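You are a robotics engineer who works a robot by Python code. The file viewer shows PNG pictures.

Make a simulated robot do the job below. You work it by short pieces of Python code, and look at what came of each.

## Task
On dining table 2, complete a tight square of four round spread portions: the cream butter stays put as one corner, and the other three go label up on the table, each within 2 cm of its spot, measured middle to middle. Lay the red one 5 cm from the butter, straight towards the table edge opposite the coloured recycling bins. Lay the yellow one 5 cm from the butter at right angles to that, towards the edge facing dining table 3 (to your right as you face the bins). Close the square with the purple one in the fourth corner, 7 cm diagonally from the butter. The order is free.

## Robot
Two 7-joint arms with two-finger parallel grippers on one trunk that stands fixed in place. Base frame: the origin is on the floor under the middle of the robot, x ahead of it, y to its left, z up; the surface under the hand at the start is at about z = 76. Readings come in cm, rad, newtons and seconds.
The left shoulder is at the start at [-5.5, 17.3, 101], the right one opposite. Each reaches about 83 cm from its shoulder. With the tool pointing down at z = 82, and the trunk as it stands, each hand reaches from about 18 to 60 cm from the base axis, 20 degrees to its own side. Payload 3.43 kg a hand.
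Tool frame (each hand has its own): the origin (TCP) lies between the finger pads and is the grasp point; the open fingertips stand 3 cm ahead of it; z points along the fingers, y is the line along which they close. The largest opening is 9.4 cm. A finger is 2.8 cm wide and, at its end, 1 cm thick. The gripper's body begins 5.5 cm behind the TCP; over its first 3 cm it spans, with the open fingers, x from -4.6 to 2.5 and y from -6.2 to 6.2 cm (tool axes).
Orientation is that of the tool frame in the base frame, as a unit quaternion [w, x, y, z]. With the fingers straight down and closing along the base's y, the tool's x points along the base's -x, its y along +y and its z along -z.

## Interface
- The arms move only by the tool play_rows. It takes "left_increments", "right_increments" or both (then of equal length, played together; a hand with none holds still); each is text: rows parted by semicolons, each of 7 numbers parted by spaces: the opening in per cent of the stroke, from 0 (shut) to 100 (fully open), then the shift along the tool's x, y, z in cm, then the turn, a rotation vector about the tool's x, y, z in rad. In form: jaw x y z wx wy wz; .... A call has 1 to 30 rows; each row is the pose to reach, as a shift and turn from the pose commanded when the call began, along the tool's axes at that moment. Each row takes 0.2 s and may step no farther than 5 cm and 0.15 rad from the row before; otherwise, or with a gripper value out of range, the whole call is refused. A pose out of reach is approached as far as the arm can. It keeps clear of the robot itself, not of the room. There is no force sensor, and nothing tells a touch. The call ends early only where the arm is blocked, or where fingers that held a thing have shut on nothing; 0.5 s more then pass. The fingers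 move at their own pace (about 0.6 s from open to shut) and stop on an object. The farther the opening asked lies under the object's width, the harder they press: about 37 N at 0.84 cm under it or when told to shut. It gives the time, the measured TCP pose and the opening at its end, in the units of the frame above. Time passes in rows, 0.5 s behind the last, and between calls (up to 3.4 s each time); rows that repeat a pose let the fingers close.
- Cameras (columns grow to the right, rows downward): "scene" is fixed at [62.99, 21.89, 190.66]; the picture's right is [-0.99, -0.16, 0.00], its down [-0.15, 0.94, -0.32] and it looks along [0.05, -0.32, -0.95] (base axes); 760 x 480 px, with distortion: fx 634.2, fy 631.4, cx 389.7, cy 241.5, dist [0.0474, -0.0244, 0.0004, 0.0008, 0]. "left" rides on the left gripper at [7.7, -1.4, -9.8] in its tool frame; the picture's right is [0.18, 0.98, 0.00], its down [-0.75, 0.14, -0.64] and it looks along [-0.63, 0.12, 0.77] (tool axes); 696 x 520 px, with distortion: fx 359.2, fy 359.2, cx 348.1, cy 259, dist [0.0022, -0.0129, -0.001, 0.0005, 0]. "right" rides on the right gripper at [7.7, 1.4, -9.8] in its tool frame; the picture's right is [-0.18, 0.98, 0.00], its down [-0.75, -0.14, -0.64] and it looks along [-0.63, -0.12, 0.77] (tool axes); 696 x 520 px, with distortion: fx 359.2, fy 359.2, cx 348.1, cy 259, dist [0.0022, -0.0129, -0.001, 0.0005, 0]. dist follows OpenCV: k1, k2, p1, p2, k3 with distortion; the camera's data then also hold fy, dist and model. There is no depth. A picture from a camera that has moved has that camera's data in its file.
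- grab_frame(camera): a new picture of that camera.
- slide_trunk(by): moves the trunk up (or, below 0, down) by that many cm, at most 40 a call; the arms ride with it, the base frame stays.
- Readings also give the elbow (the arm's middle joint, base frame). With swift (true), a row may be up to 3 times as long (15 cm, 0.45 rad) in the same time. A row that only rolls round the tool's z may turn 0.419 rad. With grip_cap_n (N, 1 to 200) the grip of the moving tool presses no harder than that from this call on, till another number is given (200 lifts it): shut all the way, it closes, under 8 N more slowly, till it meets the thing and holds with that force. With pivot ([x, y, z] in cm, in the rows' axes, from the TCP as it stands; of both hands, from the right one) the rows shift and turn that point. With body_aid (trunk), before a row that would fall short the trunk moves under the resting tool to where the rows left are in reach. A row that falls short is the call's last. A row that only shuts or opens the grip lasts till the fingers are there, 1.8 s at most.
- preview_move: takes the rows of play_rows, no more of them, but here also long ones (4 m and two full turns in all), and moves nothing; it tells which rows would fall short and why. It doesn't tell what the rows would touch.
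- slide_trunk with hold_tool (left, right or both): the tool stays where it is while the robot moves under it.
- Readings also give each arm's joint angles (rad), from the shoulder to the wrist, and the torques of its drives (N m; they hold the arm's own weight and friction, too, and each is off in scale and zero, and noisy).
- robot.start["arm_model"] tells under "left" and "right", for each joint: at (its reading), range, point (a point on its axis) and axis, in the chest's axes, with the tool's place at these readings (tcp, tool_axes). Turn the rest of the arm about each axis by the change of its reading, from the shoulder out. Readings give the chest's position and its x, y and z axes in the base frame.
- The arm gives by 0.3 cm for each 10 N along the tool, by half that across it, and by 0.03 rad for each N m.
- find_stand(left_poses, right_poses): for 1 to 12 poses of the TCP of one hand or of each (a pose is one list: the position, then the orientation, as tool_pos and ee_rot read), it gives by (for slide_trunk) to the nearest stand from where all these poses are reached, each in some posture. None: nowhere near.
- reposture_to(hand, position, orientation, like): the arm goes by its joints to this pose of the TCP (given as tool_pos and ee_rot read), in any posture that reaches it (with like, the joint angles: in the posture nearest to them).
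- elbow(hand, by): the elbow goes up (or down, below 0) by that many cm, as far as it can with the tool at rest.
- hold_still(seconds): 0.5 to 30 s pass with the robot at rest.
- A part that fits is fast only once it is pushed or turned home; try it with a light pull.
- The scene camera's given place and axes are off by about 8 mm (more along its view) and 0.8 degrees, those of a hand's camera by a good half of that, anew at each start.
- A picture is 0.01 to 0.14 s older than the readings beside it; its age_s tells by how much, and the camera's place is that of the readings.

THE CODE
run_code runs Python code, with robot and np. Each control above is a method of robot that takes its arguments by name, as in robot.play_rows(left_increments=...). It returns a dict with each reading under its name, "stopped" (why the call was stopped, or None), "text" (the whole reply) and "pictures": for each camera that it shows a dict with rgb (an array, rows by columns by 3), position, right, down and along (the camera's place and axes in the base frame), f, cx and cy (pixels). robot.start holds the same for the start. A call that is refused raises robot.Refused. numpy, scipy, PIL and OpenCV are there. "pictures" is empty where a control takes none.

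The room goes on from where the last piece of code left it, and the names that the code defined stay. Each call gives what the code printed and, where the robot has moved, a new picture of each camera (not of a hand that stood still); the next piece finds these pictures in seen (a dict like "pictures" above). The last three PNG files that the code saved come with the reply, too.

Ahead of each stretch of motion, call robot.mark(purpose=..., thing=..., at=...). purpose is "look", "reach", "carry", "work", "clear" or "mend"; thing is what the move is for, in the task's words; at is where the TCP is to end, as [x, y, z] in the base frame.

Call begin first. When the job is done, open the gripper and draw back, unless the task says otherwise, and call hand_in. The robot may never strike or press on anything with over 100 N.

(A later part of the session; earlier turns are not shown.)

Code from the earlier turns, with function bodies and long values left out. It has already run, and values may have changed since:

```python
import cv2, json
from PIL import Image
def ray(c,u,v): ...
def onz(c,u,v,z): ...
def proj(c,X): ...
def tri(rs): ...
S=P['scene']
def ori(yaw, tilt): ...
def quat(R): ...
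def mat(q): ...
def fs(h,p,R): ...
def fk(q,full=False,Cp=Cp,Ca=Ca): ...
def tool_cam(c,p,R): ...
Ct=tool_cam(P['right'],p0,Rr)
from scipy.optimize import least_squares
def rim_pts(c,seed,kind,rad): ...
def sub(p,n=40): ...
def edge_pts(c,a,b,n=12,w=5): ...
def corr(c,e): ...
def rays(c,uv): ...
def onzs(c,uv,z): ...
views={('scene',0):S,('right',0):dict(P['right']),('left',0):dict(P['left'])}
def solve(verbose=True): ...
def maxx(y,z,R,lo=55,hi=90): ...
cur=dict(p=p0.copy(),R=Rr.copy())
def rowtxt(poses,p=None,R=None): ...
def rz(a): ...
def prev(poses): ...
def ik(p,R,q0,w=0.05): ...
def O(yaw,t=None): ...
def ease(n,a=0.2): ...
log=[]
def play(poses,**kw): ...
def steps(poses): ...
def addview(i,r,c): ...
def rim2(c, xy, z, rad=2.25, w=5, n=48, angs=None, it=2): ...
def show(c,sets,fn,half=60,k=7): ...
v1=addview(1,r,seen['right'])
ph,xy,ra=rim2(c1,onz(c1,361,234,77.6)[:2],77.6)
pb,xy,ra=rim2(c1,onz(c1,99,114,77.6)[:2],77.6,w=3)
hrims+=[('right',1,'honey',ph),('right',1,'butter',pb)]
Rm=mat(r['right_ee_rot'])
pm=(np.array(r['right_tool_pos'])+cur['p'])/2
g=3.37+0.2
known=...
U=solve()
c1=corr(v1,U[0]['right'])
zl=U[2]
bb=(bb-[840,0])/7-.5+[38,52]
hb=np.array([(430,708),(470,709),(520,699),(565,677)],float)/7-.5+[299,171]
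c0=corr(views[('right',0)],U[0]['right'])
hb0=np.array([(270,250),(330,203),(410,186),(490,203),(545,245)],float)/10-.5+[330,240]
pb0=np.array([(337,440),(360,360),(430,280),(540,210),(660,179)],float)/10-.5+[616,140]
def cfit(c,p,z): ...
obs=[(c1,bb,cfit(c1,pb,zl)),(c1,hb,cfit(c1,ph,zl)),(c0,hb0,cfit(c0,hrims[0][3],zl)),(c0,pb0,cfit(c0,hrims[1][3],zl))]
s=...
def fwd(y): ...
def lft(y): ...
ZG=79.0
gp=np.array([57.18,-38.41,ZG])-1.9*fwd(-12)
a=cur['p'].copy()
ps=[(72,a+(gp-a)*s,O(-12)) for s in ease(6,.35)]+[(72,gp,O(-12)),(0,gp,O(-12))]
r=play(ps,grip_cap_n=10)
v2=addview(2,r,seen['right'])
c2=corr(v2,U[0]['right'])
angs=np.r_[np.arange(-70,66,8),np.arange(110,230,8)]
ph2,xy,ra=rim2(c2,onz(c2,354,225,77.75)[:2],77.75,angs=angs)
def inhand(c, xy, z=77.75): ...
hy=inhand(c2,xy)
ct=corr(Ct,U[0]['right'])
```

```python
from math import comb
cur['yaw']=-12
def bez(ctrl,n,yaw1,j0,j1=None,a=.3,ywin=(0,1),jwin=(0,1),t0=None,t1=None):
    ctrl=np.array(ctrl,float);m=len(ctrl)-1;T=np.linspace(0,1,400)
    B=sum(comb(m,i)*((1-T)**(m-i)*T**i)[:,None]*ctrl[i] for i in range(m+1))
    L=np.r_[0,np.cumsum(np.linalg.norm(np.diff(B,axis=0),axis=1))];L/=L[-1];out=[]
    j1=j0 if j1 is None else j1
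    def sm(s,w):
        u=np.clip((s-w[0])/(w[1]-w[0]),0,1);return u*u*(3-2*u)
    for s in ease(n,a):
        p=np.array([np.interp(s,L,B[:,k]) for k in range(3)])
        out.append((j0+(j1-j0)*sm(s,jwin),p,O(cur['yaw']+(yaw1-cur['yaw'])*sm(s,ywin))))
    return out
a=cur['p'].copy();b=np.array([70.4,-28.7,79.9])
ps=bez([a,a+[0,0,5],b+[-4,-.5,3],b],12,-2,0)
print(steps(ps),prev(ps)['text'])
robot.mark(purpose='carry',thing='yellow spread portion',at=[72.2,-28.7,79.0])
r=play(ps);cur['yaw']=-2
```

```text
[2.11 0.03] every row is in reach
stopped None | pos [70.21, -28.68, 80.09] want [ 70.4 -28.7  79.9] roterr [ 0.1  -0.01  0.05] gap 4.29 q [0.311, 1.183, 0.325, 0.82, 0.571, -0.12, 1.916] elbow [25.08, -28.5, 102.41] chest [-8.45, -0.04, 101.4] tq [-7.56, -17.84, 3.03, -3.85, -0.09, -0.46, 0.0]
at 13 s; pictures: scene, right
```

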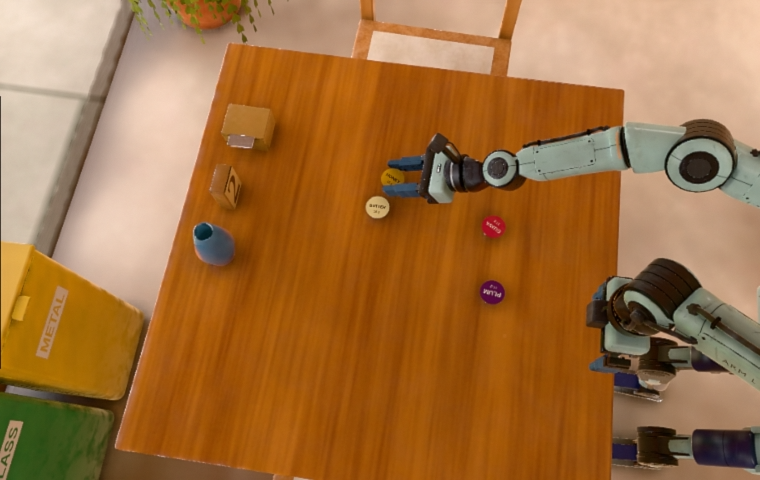

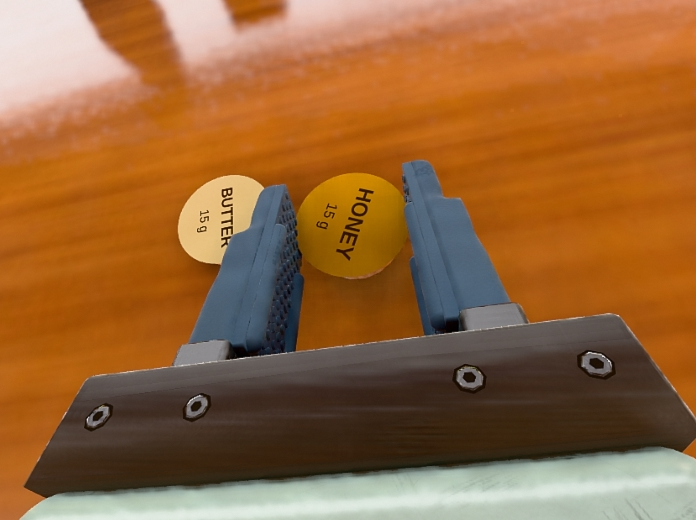

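```python
v3=addview(3,r,seen['right']);c3=corr(v3,U[0]['right'])
pb3,xy,ra=rim2(c3,[74.23,-22.94],77.75,angs=np.arange(-40,165,6));print(xy,ra,len(pb3))
show(c3,[pb3],'a.png',half=80,k=5)
for z in(77.55,77.75,77.95):
    f=cfit(c3,pb3,z);print(z,f,O(0)@inhand(c3,f[:2],z))
```

```text
cam est [array([ 65.08, -29.97,  91.45]), array([ 65.12, -29.96,  91.51]), array([ 65.31, -29.98,  91.32])] fk [ 70.37 -28.87  80.36]
[ 74.15 -22.95] 2.2582669090281082 35
tile origin [121 131]
77.55 [ 74.28 -22.85   2.29] [ 3.78  5.96 -2.5 ]
77.75 [ 74.15 -22.95   2.26] [ 3.65  5.85 -2.3 ]
77.95 [ 74.02 -23.05   2.22] [ 3.52  5.74 -2.1 ]
at 13 s; pictures: a.png
```

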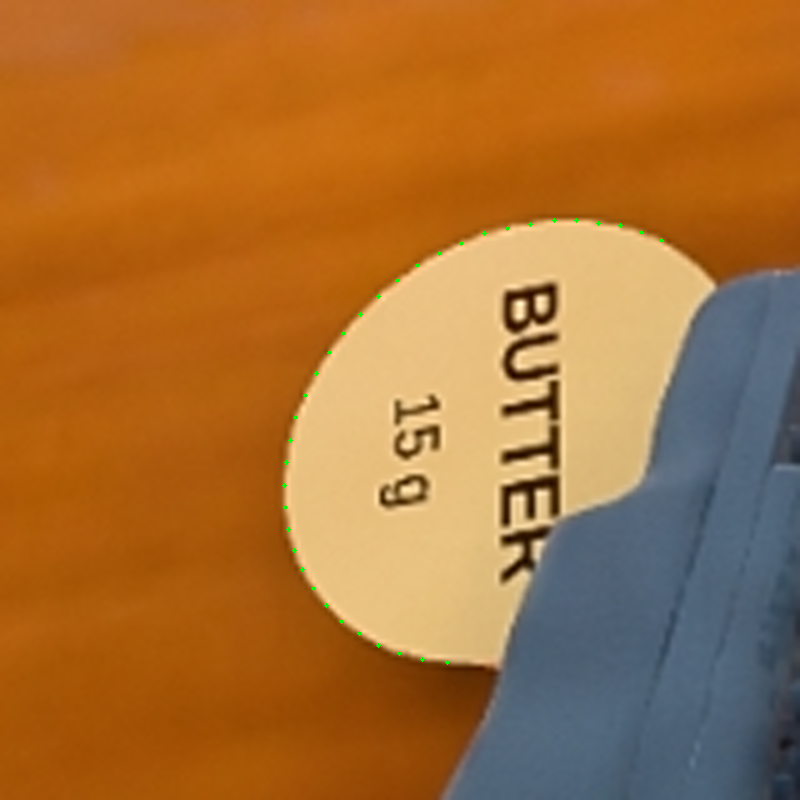

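```python
a=cur['p'].copy();b=np.array([72.3,-28.8,78.93])
ps=bez([a,(a+b)/2+[.4,0,.3],b],5,-2,0)
print(prev(ps)['text'])
r=play(ps)
if r['stopped'] is None and abs(r['right_tool_pos'][2]-79)<.25:
    robot.mark(purpose='clear',thing='yellow spread portion',at=[72.3,-28.87,78.93])
    r=play([(52.5,b,O(-2)),(52.5,b+[0,-.07,0],O(-2))])
```

```text
every row is in reach
stopped None | pos [72.11, -28.77, 79.17] want [ 72.3  -28.8   78.93] roterr [ 0.22 -0.11 -0.14] gap 4.29 q [0.175, 1.321, -0.052, 0.517, 0.771, 0.07, 2.049] elbow [26.18, -24.21, 98.71] chest [-8.45, -0.04, 101.4] tq [-7.51, -18.62, 0.68, -4.82, -0.02, -0.71, 0.08]
stopped None | pos [72.11, -28.77, 79.17] want [ 72.3  -28.87  78.93] roterr [ 0.16 -0.11 -0.04] gap 4.95 q [0.175, 1.321, -0.052, 0.515, 0.771, 0.07, 2.049] elbow [26.18, -24.21, 98.71] chest [-8.45, -0.04, 101.4] tq [-7.47, -18.97, 0.61, -4.2, -0.05, -0.62, 0.02]
at 15 s; pictures: scene, right
```

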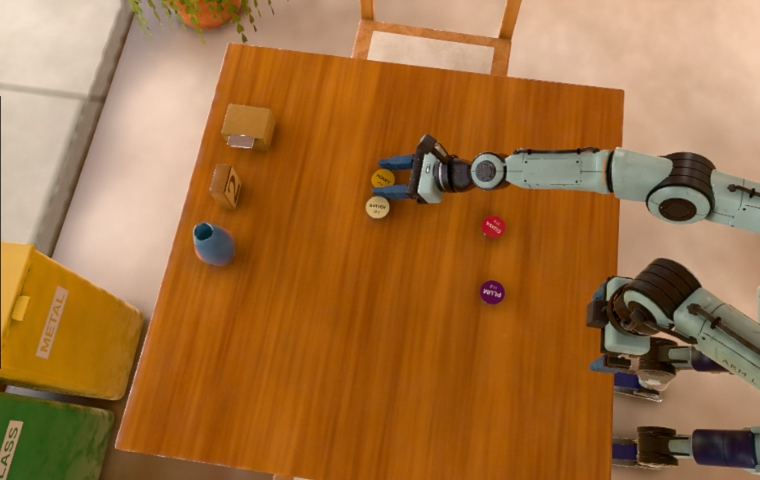

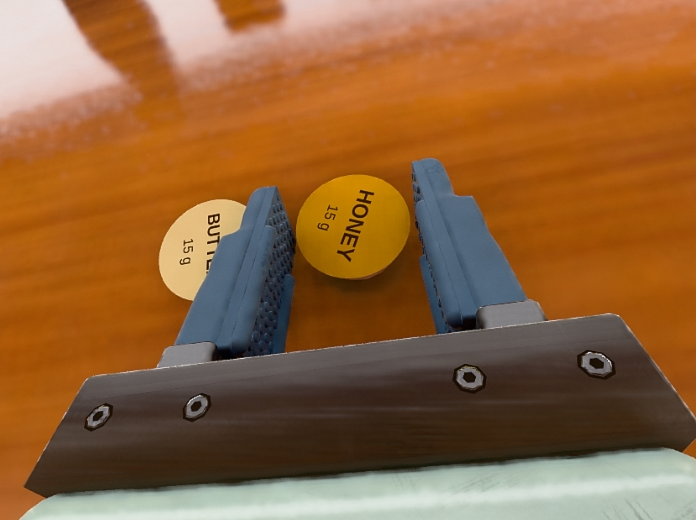

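```python
a=cur['p'].copy();gp=np.array([50.82,-9.28,ZG])-1.95*fwd(24)
back=-fwd(-2)
ps=bez([a,a+3*back+[0,0,3],a+6*back+[0,0,6],a+9*back+[0,0,7],gp+[0,0,9],gp+[0,0,5],gp],19,24,52.5,72,ywin=(.12,.8),jwin=(.15,.6),a=.25)
for j,p,R in ps:print(round(j),p)
print(steps(ps));t=prev(ps)['text'];print(t)
if t=='every row is in reach':
    robot.mark(purpose='reach',thing='purple spread portion',at=gp.tolist())
    r=play(ps);cur['yaw']=24
```

```text
52 [ 71.88 -28.86  79.35]
52 [ 71.1  -28.82  80.11]
52 [ 69.95 -28.73  81.18]
52 [ 68.34 -28.38  82.43]
53 [ 66.45 -27.56  83.52]
56 [ 64.59 -26.38  84.3 ]
60 [ 62.81 -24.99  84.84]
64 [ 61.08 -23.46  85.22]
68 [ 59.4  -21.85  85.45]
71 [ 57.77 -20.19  85.57]
72 [ 56.18 -18.48  85.57]
72 [ 54.62 -16.75  85.44]
72 [ 53.1  -15.01  85.14]
72 [ 51.64 -13.27  84.6 ]
72 [ 50.29 -11.64  83.63]
72 [ 49.39 -10.52  82.17]
72 [ 49.09 -10.14  80.68]
72 [ 49.04 -10.08  79.6 ]
72 [ 49.04 -10.07  79.  ]
[2.33 0.06]
every row is in reach
stopped None | pos [48.94, -10.15, 79.1] want [ 49.04 -10.07  79.  ] roterr [-0.02 -0.25 -0.35] gap 6.67 q [0.716, 1.033, 0.834, 1.986, -0.012, -0.627, 1.929] elbow [18.67, -38.17, 105.45] chest [-8.43, 0.02, 101.38] tq [-5.6, -12.69, 6.21, -0.9, -0.67, -0.49, -0.01]
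at 19 s; pictures: scene, right
```

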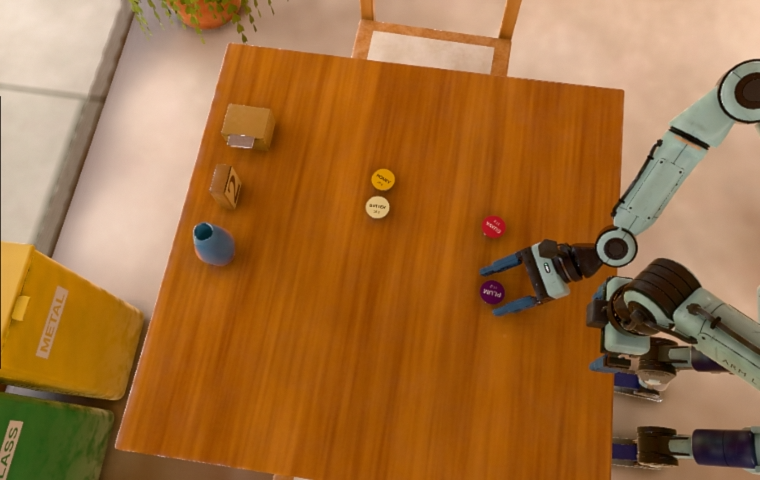

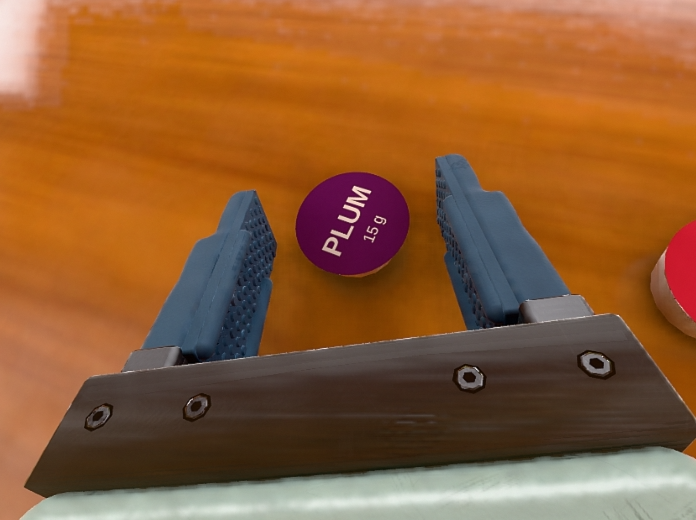

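```python
v4=addview(4,r,seen['right']);c4=corr(v4,U[0]['right'])
pp,xy,ra=rim2(c4,[50.82,-9.28],77.75);hp=O(0)@inhand(c4,xy);print(xy,ra,len(pp),hp)
Sc=corr(seen['scene'],U[0]['scene']);sets=[]
for n,g in dict(butter=[74.2,-22.95],honey=[74,-28.8],red=[51.87,-22.09]).items():
    p,xy,ra=rim2(Sc,g,77.75,w=2.5);print(n,xy,ra,len(p));sets.append(p)
print('butter at start',rim2(corr(S,U[0]['scene']),[74.2,-22.95],77.75,w=2.5)[1:])
show(Sc,sets,'a.png',half=25,k=10)
for yw in(-36,-40,-44):
    t=np.array([69.1,-22.9,79])-2.0*fwd(yw)
    print(yw,prev([(0,[55,-22,82],O(-15)),(0,t-3*fwd(yw),O(yw)),(0,t,O(yw)),(0,t+[.5,0,0],O(yw)),(0,t+[1,0,0],O(yw))])['text'][:150])
```

```text
cam est [array([ 44.95, -13.55,  90.51]), array([ 44.84, -13.48,  90.51]), array([ 44.94, -13.4 ,  90.41])] fk [ 49.11 -10.35  79.16]
[50.78 -9.35] 2.266154252395168 48 [ 1.92 -0.01 -1.33]
butter [ 74.21 -22.95] 2.2914921027910773 48
honey [ 74.03 -28.87] 2.2737186381101977 48
red [ 51.88 -22.11] 2.2757555629831456 46
butter at start (array([ 74.22, -22.94]), np.float64(2.2833229887923543))
tile origin [352 181]
tile origin [357 154]
tile origin [468 200]
-36 every row is in reach
-40 every row is in reach
-44 right hand would fall short: row 5 (row 5: the arm is stretched; short by 0.5 cm and 0.0 rad; no clear posture reaches the last pose from here; it doe
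at 19 s; pictures: scene, a.png
```

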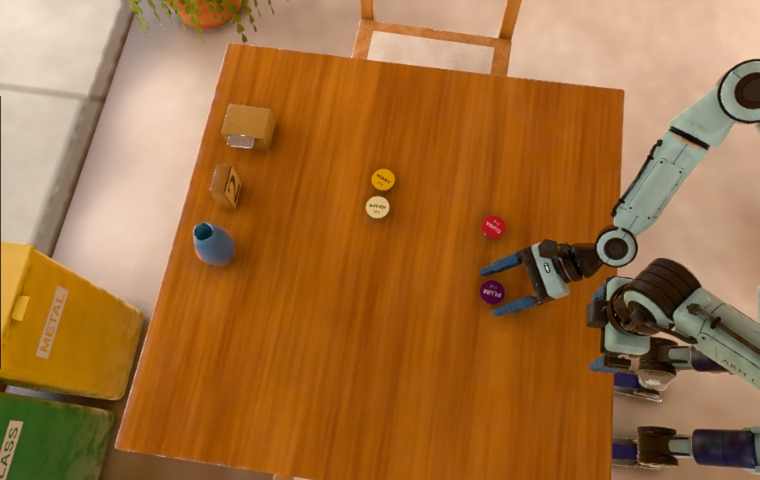

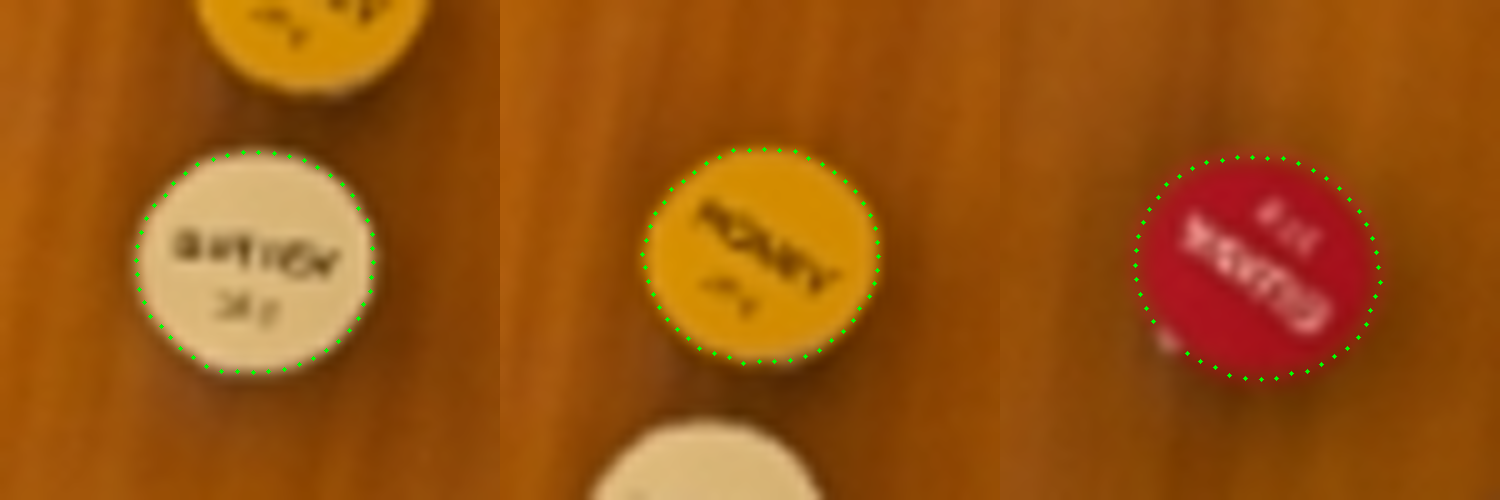

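```python
r=play([(0,cur['p'],O(24))])
if 4.1<r['right_finger_gap']<4.5:
    a=cur['p'].copy();b=np.array([67.27,-28.37,78.9])
    ps=bez([a,a+[0,0,5],(a+b)/2+[0,0,5],b+[-2.5,0,4.5],b],15,0,0,ywin=(.1,.85),a=.3)
    t=prev(ps)['text'];print(steps(ps),t)
    if t=='every row is in reach':
        robot.mark(purpose='carry',thing='purple spread portion',at=b.tolist())
        r=play(ps);cur['yaw']=0
```

```text
stopped None | pos [48.93, -10.14, 79.13] want [ 49.04 -10.07  79.  ] roterr [ 0.03 -0.14 -0.03] gap 4.25 q [0.719, 1.033, 0.836, 1.984, -0.016, -0.62, 1.927] elbow [18.67, -38.17, 105.45] chest [-8.43, 0.02, 101.38] tq [-4.44, -13.01, 6.0, -0.82, -0.53, -0.29, -0.09]
[2.46 0.07] every row is in reach
stopped stopped in row 8 (right hand): the held thing left the tool; the commanded pose is now the measured one | pos [57.71, -19.66, 83.47] want [ 67.27 -28.37  78.9 ] roterr [ 0.17 -0.05 10.42] gap 2.8 q [0.665, 0.93, 0.792, 1.691, 0.213, -0.476, 1.936] elbow [18.97, -37.18, 108.7] chest [-8.43, 0.02, 101.38] tq [-4.91, -14.58, 6.08, -2.18, -0.46, -0.45, 0.03]
at 24 s; pictures: scene, right
```

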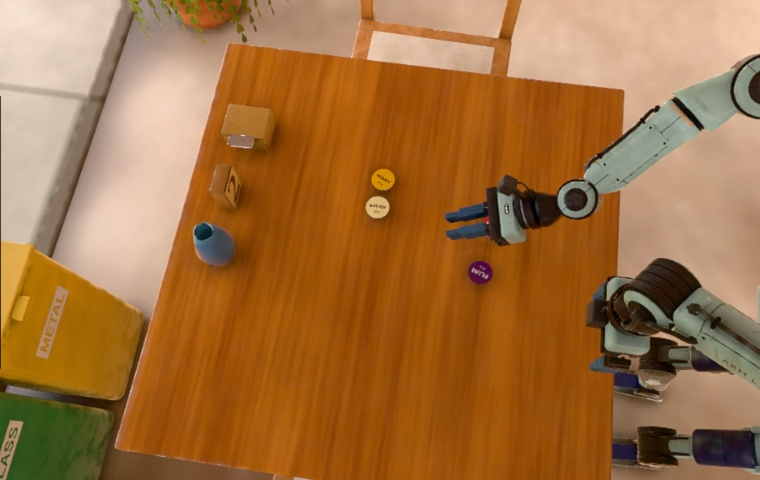

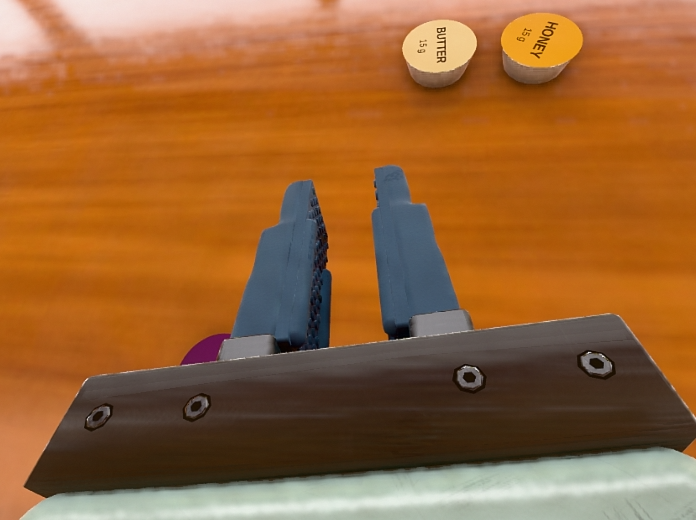

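```python
cur['p']=np.array(r['right_tool_pos']);cur['R']=mat(r['right_ee_rot']);cur['yaw']=10.42
print(r['text']);print(log[-2]['pictures'].keys(),[l['clock'] for l in log])
Sc=corr(seen['scene'],U[0]['scene'])
p,xyp,ra=rim2(Sc,onz(Sc,480,272,77.75)[:2],77.75,w=2.5);print(xyp,ra,len(p))
ims=[c4['rgb']]+([log[-2]['pictures']['right']['rgb']] if 'right' in log[-2]['pictures'] else [])+[c2['rgb'],c3['rgb']]
T=[cv2.resize(i[140:310,255:455],None,fx=4,fy=4,interpolation=cv2.INTER_CUBIC) for i in ims]
while len(T)<4:T.append(T[-1]*0)
Image.fromarray(np.vstack([np.hstack(T[:2]),np.hstack(T[2:])])).save('a.png')
if len(ims)==4:
    cc=dict(c4);cc['rgb']=ims[1]
    pp,xy,ra=rim2(cc,[50.82,-9.28],77.75,angs=angs+24);print(xy,ra,len(pp),inhand(cc,xy),O(0)@inhand(cc,xy))
```

```text
clock: 23.6
left_tool_pos: [36.48, -0.59, 98.2]
left_ee_rot: [0.0, 0.0, 1.0, 0.0]
left_finger_gap: 9.39
left_joint angles: [-0.607, 0.49, -0.058, 1.574, -0.374, 1.171, 0.695]
left_joint torques: [-6.04, -12.85, 2.51, -7.43, -0.12, -0.01, 0.03]
left_elbow: [13.55, 16.67, 127.44]
right_tool_pos: [57.71, -19.66, 83.47]
right_ee_rot: [-0.048, 0.853, 0.077, 0.513]
right_finger_gap: 2.8
right_joint angles: [0.665, 0.93, 0.792, 1.691, 0.213, -0.476, 1.936]
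right_joint torques: [-4.91, -14.58, 6.08, -2.18, -0.46, -0.45, 0.03]
right_elbow: [18.97, -37.18, 108.7]
right joints allow a turn about the tool's z of: [2.793, -5.411]
trunk travel left (down, up): [-28.7, 4.9]
chest position: [-8.43, 0.02, 101.38]
chest axes: [[0.9905, 0.0, -0.1372], [0.0, 1.0, 0.0], [0.1372, 0.0, 0.9905]]
stopped in row 8 (right hand): the held thing left the tool; the commanded pose is now the measured one
dict_keys([]) [6.3, 9.9, 12.8, 14.2, 15.0, 19.3, 21.2, 23.6]
[ 53.45 -12.7 ] 2.24326248289729 48
at 24 s; pictures: a.png
```

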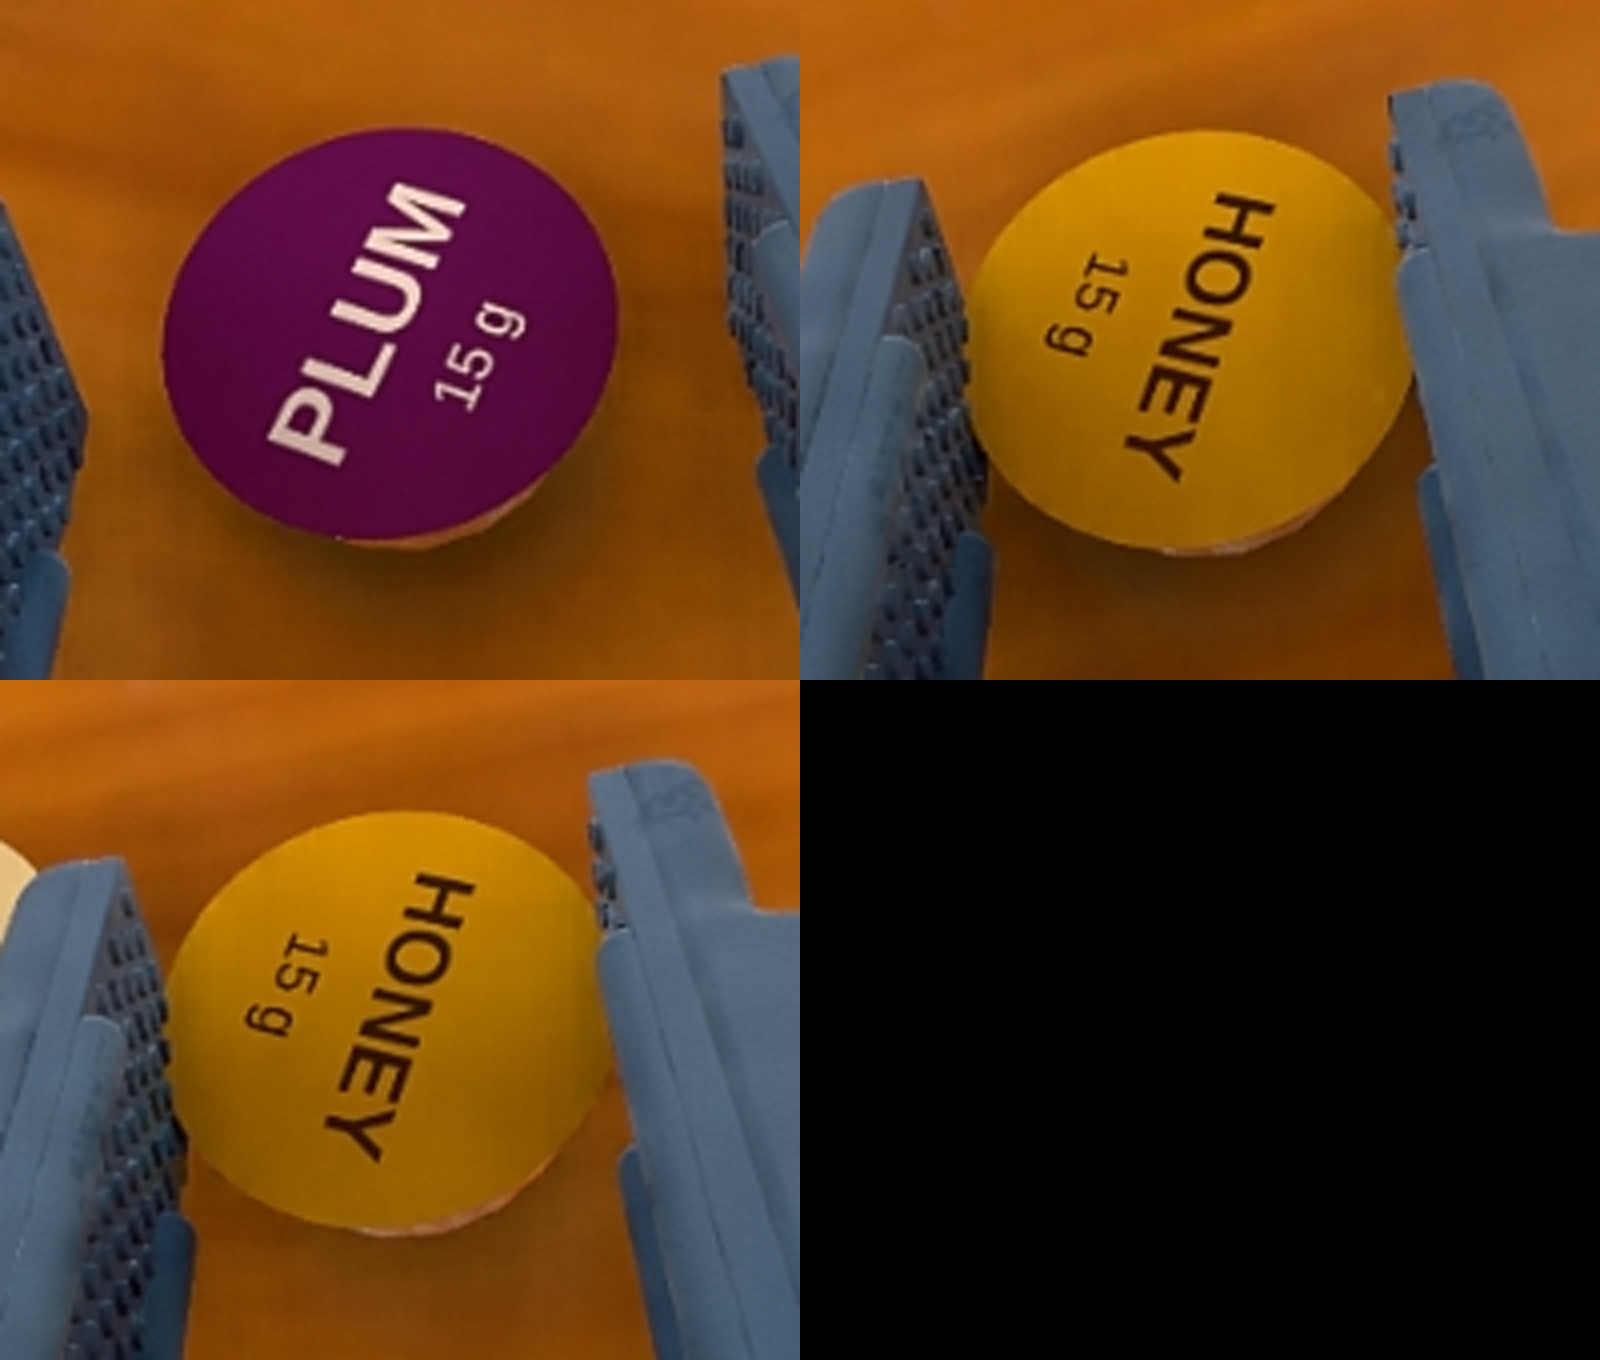

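```python
a=cur['p'].copy();gp=np.array([53.43,-12.75,78.8])-1.4*fwd(10)
ps=bez([a,np.r_[gp[:2],84.5],gp+[0,0,4.5],gp],9,10,45,72,jwin=(0,.3),a=.35)
for j,p,R in ps:print(round(j),p)
t=prev(ps)['text'];print(steps(ps),t)
if t=='every row is in reach':
    robot.mark(purpose='mend',thing='purple spread portion',at=gp.tolist())
    r=play(ps);cur['yaw']=10
    fr=robot.grab_frame(camera='right')['pictures']['right']
    v5=addview(5,r,fr);c5=corr(v5,U[0]['right'])
    pp,xy,ra=rim2(c5,[53.43,-12.75],77.75);hp=O(0)@inhand(c5,xy);print(xy,ra,len(pp),hp,inhand(c5,xy))
```

```text
47 [ 57.34 -19.23  83.54]
57 [ 56.6  -18.35  83.65]
72 [ 55.47 -17.02  83.78]
72 [ 54.27 -15.61  83.8 ]
72 [ 53.1  -14.23  83.48]
72 [ 52.26 -13.24  82.24]
72 [ 52.07 -13.01  80.53]
72 [ 52.05 -12.99  79.37]
72 [ 52.05 -12.99  78.8 ]
[1.85 0.  ] every row is in reach
stopped None | pos [52.09, -12.94, 78.88] want [ 52.05 -12.99  78.8 ] roterr [0.09 0.02 0.09] gap 6.71 q [0.635, 1.042, 0.791, 1.913, 0.127, -0.803, 1.977] elbow [20.45, -36.35, 105.64] chest [-8.43, 0.02, 101.38] tq [-4.94, -13.37, 5.61, -1.18, -0.69, -0.54, 0.03]
cam est [array([ 47.28, -15.44,  90.15]), array([ 47.38, -15.25,  90.3 ]), array([ 47.34, -15.3 ,  90.22])] fk [ 52.07 -13.09  78.94]
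[ 53.47 -12.84] 2.26733353857832 48 [ 1.39 -0.06 -1.07] [-0.29  0.06  1.73]
at 27 s; pictures: scene, right
```

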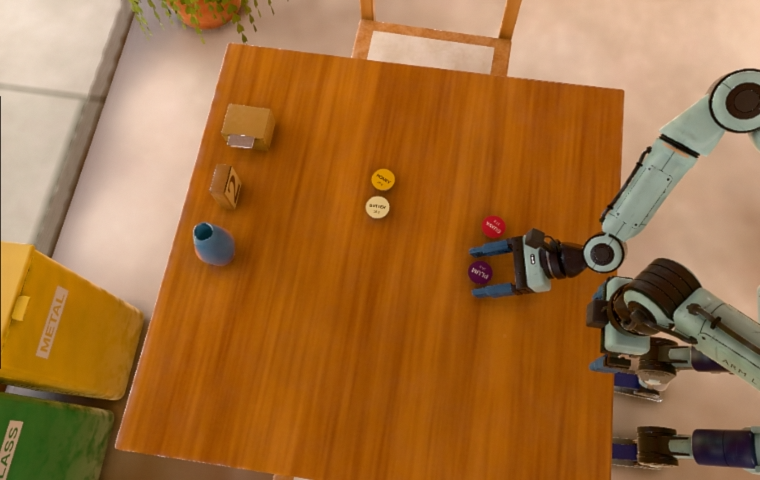

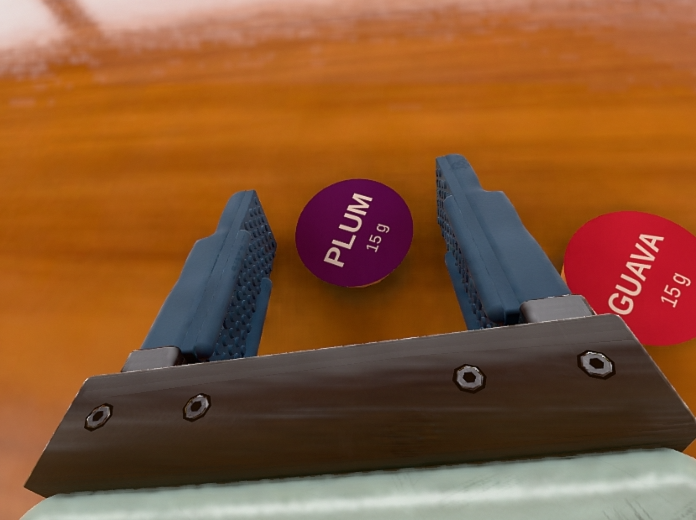

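```python
r=play([(0,cur['p'],O(10))],grip_cap_n=10)
fr=robot.grab_frame(camera='right')['pictures']['right']
cc=dict(c5);cc['rgb']=fr['rgb']
pp,xy,ra=rim2(cc,[53.43,-12.75],77.75,angs=angs+10);print(xy,ra,len(pp),O(0)@inhand(cc,xy))
T=[cv2.resize(i[140:310,255:455],None,fx=4,fy=4,interpolation=cv2.INTER_CUBIC) for i in (c5['rgb'],cc['rgb'])]
Image.fromarray(np.hstack(T)).save('a.png')
```

```text
stopped None | pos [52.08, -12.95, 78.86] want [ 52.05 -12.99  78.8 ] roterr [0.09 0.02 0.09] gap 4.27 q [0.635, 1.042, 0.791, 1.913, 0.127, -0.803, 1.977] elbow [20.41, -36.37, 105.54] chest [-8.43, 0.02, 101.37] tq [-5.35, -13.36, 6.08, -0.96, -0.59, -0.57, 0.02]
[ 53.48 -12.77] 2.270991650444596 32 [ 1.41  0.01 -1.07]
at 29 s; pictures: scene, right, a.png
```

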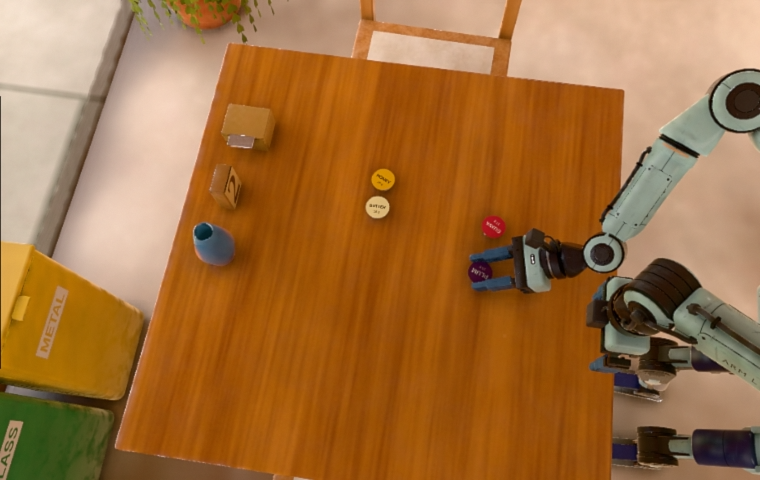

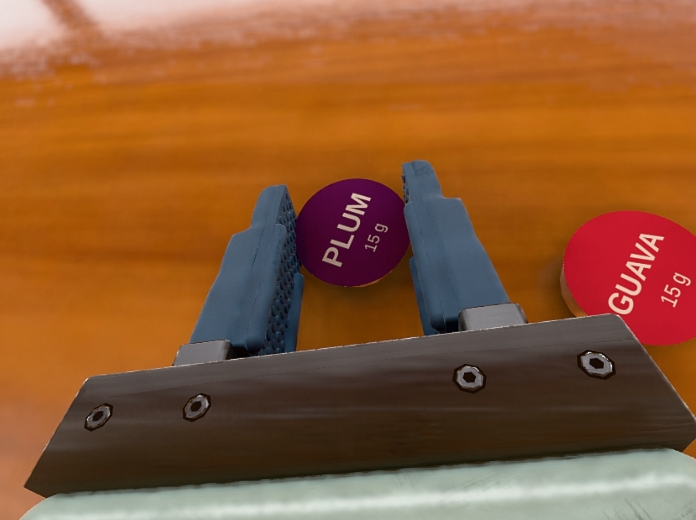

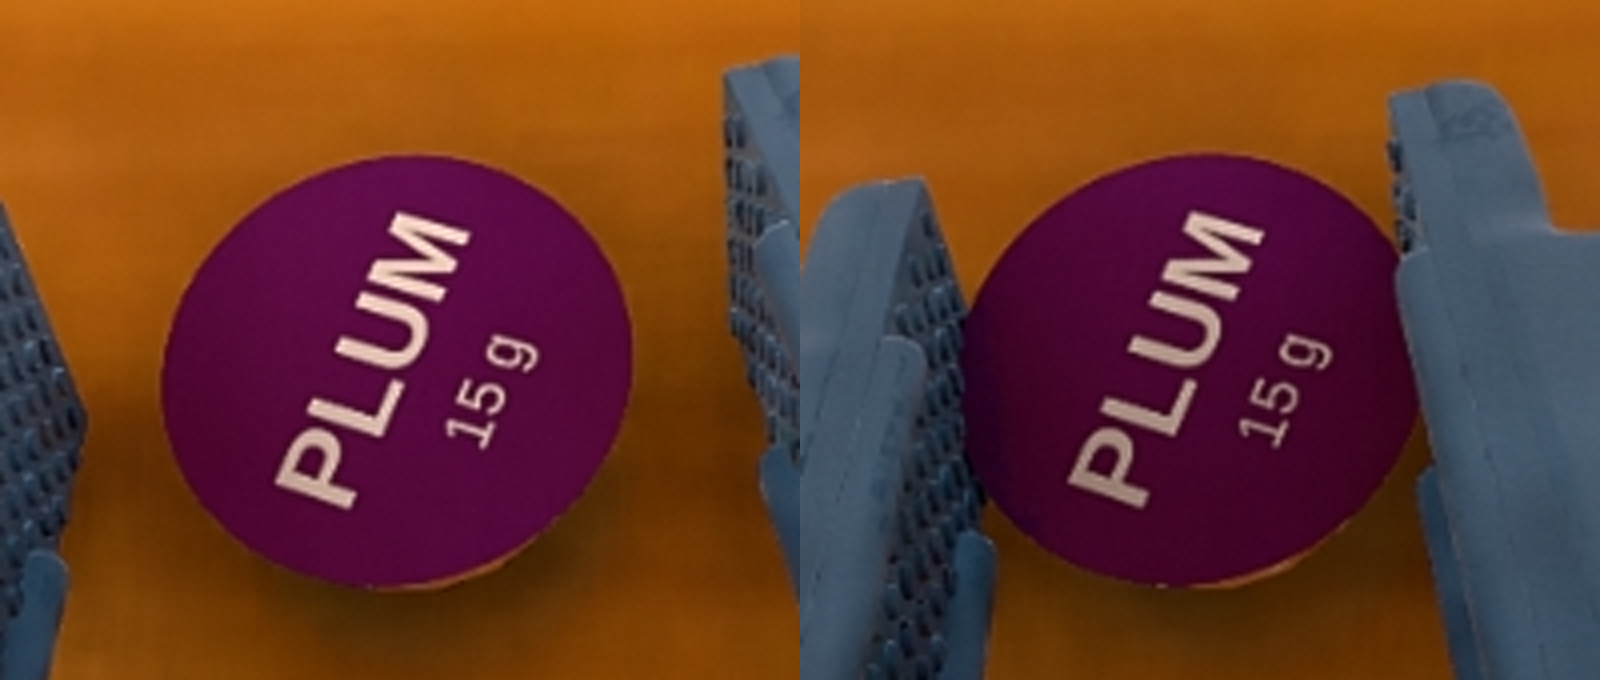

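```python
a=cur['p'].copy();b=np.array([67.78,-28.4,78.75])
ps=bez([a,a+[0.5,0,2.5],(a+b)/2+[2,2,2],b+[-2.5,0,2.2],b],15,0,0,ywin=(.1,.85),a=.3)
t=prev(ps)['text'];print(steps(ps),t,max(p[2] for _,p,_ in ps))
if t=='every row is in reach':
    robot.mark(purpose='carry',thing='purple spread portion',at=b.tolist())
    r=play(ps,grip_cap_n=10);cur['yaw']=0
```

```text
[1.97 0.03] every row is in reach 80.70539519942629
stopped None | pos [67.81, -28.31, 78.73] want [ 67.78 -28.4   78.75] roterr [-0.18 -0.26  0.29] gap 4.27 q [0.485, 1.178, 0.616, 1.016, 0.4, -0.236, 1.813] elbow [23.29, -32.41, 101.73] chest [-8.47, 0.04, 101.38] tq [-5.35, -15.53, 2.98, -2.43, -0.28, -0.14, -0.06]
at 33 s; pictures: scene, right
```

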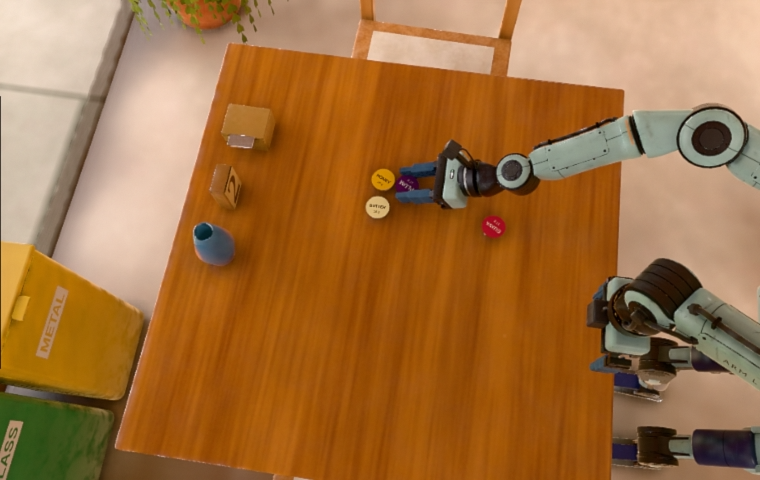

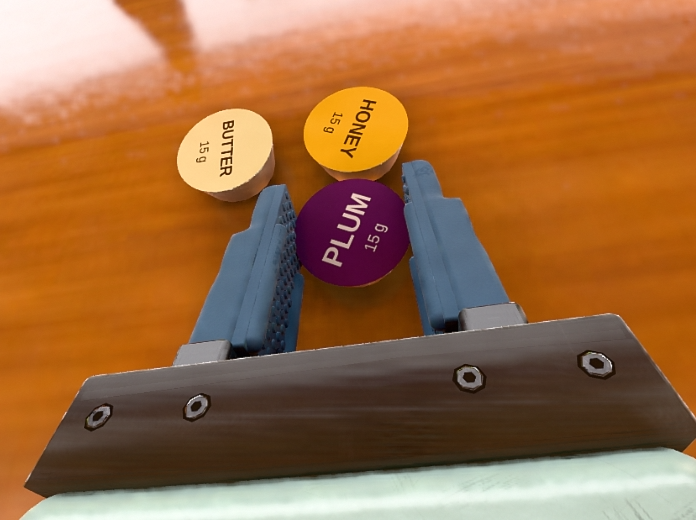

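```python
a=cur['p'].copy();gp=np.array([51.87,-22.15,78.8])-1.42*fwd(-8);back=-fwd(0)
ps=bez([a,a+1.5*back+[0,0,3],a+4*back+[0,0,5],gp+[1,0,6],gp+[0,0,4],gp],14,-8,60,72,ywin=(.15,.8),jwin=(.1,.5),a=.28)
for j,p,R in ps:print(round(j),p)
t=prev(ps)['text'];print(steps(ps),t)
if t=='every row is in reach':
    robot.mark(purpose='clear',thing='purple spread portion',at=a.tolist())
    r=play([(60,a,O(0))])
    if r['right_finger_gap']>5.3:
        robot.mark(purpose='reach',thing='red spread portion',at=gp.tolist())
        r=play(ps);cur['yaw']=-8
        fr=robot.grab_frame(camera='right')['pictures']['right']
        v6=addview(6,r,fr);c6=corr(v6,U[0]['right'])
        pp,xy,ra=rim2(c6,[51.87,-22.15],77.75);hp=O(0)@inhand(c6,xy);print(xy,ra,len(pp),hp,inhand(c6,xy))
        Sc=corr(robot.grab_frame(camera='scene')['pictures']['scene'],U[0]['scene'])
        for n,g in dict(butter=[74.2,-22.95],honey=[74,-28.8],plum=[69.2,-28.3]).items():
            p,xy,ra=rim2(Sc,g,77.75,w=2);print(n,xy,ra,len(p))
```

```text
60 [ 67.51 -28.4   79.24]
60 [ 66.88 -28.35  80.12]
60 [ 65.69 -28.11  81.15]
63 [ 63.96 -27.58  82.05]
67 [ 62.15 -26.91  82.64]
70 [ 60.3  -26.17  83.04]
72 [ 58.45 -25.39  83.27]
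72 [ 56.59 -24.58  83.34]
72 [ 54.74 -23.76  83.22]
72 [ 52.93 -22.96  82.8 ]
72 [ 51.33 -22.27  81.81]
72 [ 50.61 -21.99  80.43]
72 [ 50.47 -21.95  79.36]
72 [ 50.46 -21.95  78.8 ]
[2.03 0.03] every row is in reach
stopped None | pos [67.69, -28.25, 78.73] want [ 67.78 -28.4   78.75] roterr [-0.04 -0.26  0.51] gap 5.67 q [0.492, 1.185, 0.627, 1.018, 0.387, -0.236, 1.813] elbow [23.16, -32.52, 101.58] chest [-8.47, 0.03, 101.37] tq [-6.04, -16.7, 4.02, -3.03, -0.21, -0.35, -0.06]
stopped None | pos [50.73, -21.98, 78.81] want [ 50.46 -21.95  78.8 ] roterr [ 0.   -0.03 -0.02] gap 6.65 q [0.696, 0.969, 0.744, 1.972, 0.213, -1.009, 2.119] elbow [18.71, -38.01, 107.28] chest [-8.48, 0.01, 101.46] tq [-5.47, -13.67, 5.43, -1.56, -0.73, -0.59, 0.04]
cam est [array([ 45.34, -22.67,  90.09]), array([ 45.53, -22.69,  90.23]), array([ 45.26, -22.66,  90.22])] fk [ 50.68 -22.09  78.91]
[ 51.89 -22.18] 2.292401048797746 48 [ 1.31 -0.05 -1.02] [-0.28  0.05  1.64]
butter [ 74.21 -22.95] 2.2910259221715457 48
honey [ 74.02 -28.87] 2.2776125506159985 48
plum [ 69.27 -28.27] 2.2524582904977697 39
at 37 s; pictures: scene, right
```

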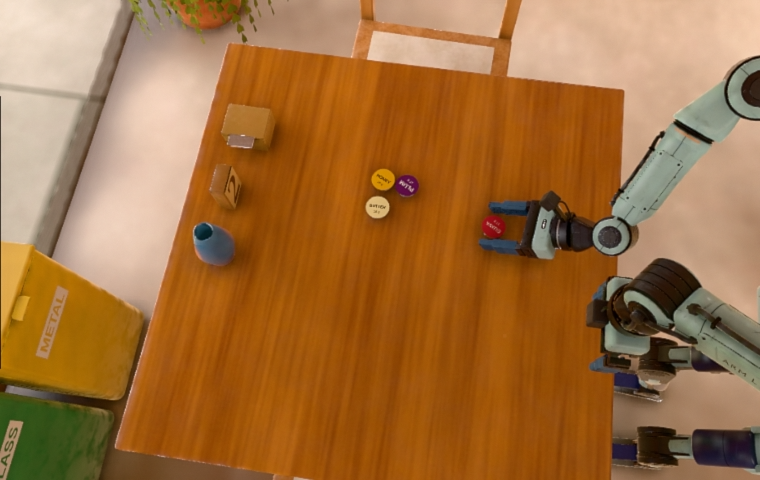

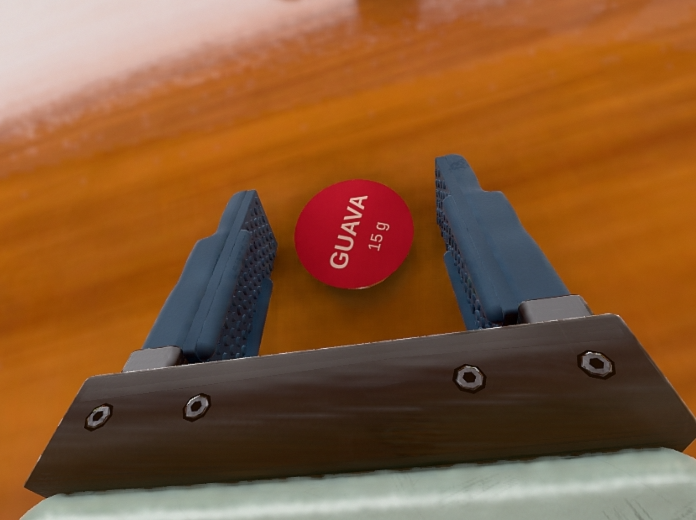

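```python
r=play([(0,cur['p'],O(-8))],grip_cap_n=10)
cc=dict(c6);cc['rgb']=robot.grab_frame(camera='right')['pictures']['right']['rgb']
pp,xy,ra=rim2(cc,[51.87,-22.15],77.75,angs=angs-8);print(xy,ra,len(pp),O(0)@inhand(cc,xy))
YW=-41
a=cur['p'].copy();b=np.array([69.03,-22.5,78.78])-1.33*fwd(YW)
ps=bez([a,a+[0.5,0,2.5],(a+b)/2+[1,3,2],b-3*fwd(YW)+[0,0,1.8],b],16,YW,0,ywin=(.1,.95),a=.3)
def clear(p,R,half=2.27):
    pts=np.array([[x,s*y,z] for x in np.linspace(-1.4,1.4,15) for s in(-1,1) for y in np.linspace(half,half+1.03,4) for z in np.linspace(0,3,7)])@R.T+p
    pts=pts[pts[:,2]<77.85]
    if not len(pts):return None
    return [round(float(np.min(np.linalg.norm(pts[:,:2]-c,axis=1))-2.27),2) for c in([74.21,-22.95],[69.27,-28.27])]
for j,p,R in ps:print(p,'wrist',p-20.5*R[:,2],clear(p,R))
print(clear(b,O(YW),2.6),steps(ps),prev(ps)['text'],'|',prev(ps+[(0,b+[.5,0,0],O(YW))])['text'])
```

```text
stopped None | pos [50.73, -21.98, 78.83] want [ 50.46 -21.95  78.8 ] roterr [ 0.   -0.03 -0.02] gap 4.3 q [0.696, 0.969, 0.744, 1.972, 0.215, -1.009, 2.117] elbow [18.71, -38.01, 107.28] chest [-8.48, 0.01, 101.46] tq [-5.15, -13.47, 5.32, -1.26, -0.74, -0.7, 0.09]
[ 51.88 -22.13] 2.2903297451839433 32 [ 1.29  0.   -1.02]
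[ 50.61 -21.93  79.15] wrist [ 32.69 -19.41  88.77] [18.59, 14.45]
[ 51.11 -21.8   79.61] wrist [ 33.19 -19.28  89.24] [18.4, 14.26]
[ 52.01 -21.56  80.01] wrist [ 34.08 -19.04  89.64] [17.74, 13.61]
[ 53.26 -21.24  80.31] wrist [ 35.37 -18.46  89.94] [16.62, 12.59]
[ 54.72 -20.9   80.51] wrist [ 36.95 -17.42  90.13] None
[ 56.19 -20.61  80.6 ] wrist [ 38.66 -16.1   90.23] None
[ 57.68 -20.36  80.64] wrist [ 40.52 -14.61  90.26] None
[ 59.18 -20.17  80.62] wrist [ 42.52 -13.09  90.24] None
[ 60.68 -20.05  80.54] wrist [ 44.65 -11.65  90.17] None
[ 62.18 -20.02  80.42] wrist [ 46.85 -10.41  90.04] [7.5, 6.12]
[ 63.68 -20.1   80.23] wrist [49.02 -9.48 89.86] [5.86, 4.97]
[ 65.14 -20.33  79.96] wrist [51.06 -8.96 89.58] [4.17, 3.66]
[ 66.37 -20.68  79.62] wrist [52.61 -8.92 89.24] [2.79, 2.53]
[ 67.24 -21.08  79.27] wrist [53.57 -9.21 88.89] [1.67, 1.51]
[ 67.77 -21.42  78.97] wrist [54.11 -9.54 88.59] [0.86, 0.75]
[ 68.03 -21.63  78.78] wrist [54.37 -9.75 88.4 ] [0.43, 0.35]
[0.43, 0.25] [1.51 0.08] every row is in reach | every row is in reach
at 39 s; pictures: scene, right
```

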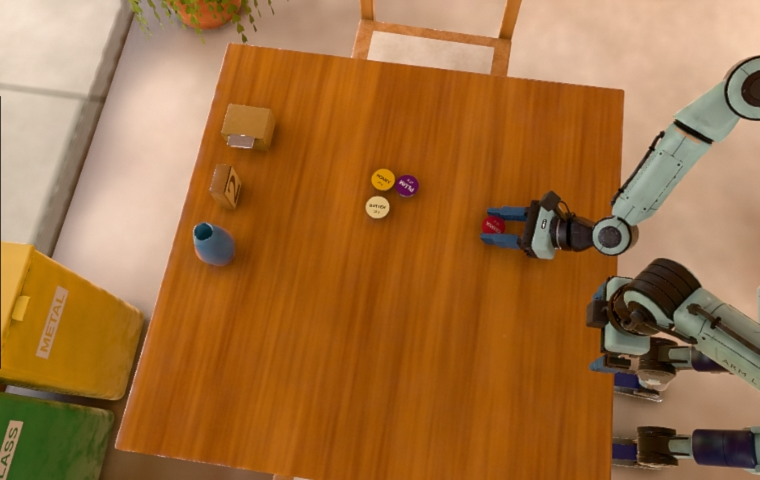

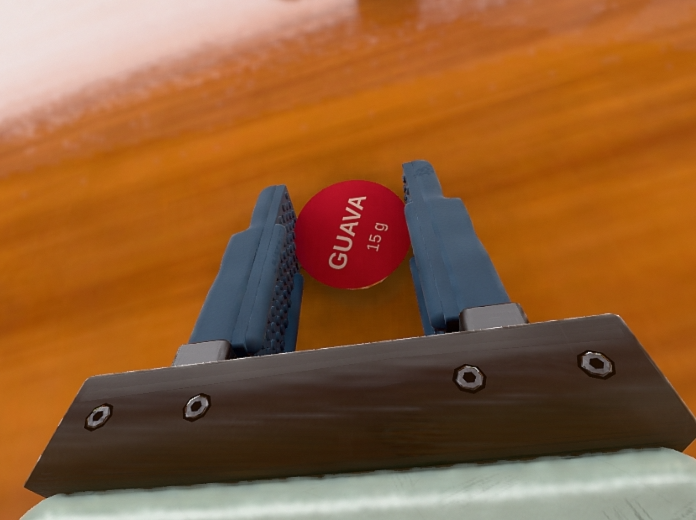

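```python
robot.mark(purpose='carry',thing='red spread portion',at=b.tolist())
r=play(ps,grip_cap_n=10);cur['yaw']=YW
```

```text
stopped None | pos [68.16, -21.65, 78.87] want [ 68.03 -21.63  78.78] roterr [0.1  0.14 0.49] gap 4.3 q [0.086, 1.484, 0.749, 0.545, 0.775, -1.014, 1.656] elbow [26.45, -17.92, 96.71] chest [-8.48, 0.01, 101.46] tq [-7.94, -17.95, 1.81, -2.64, -0.84, 0.03, 0.0]
at 42 s; pictures: scene, right
```

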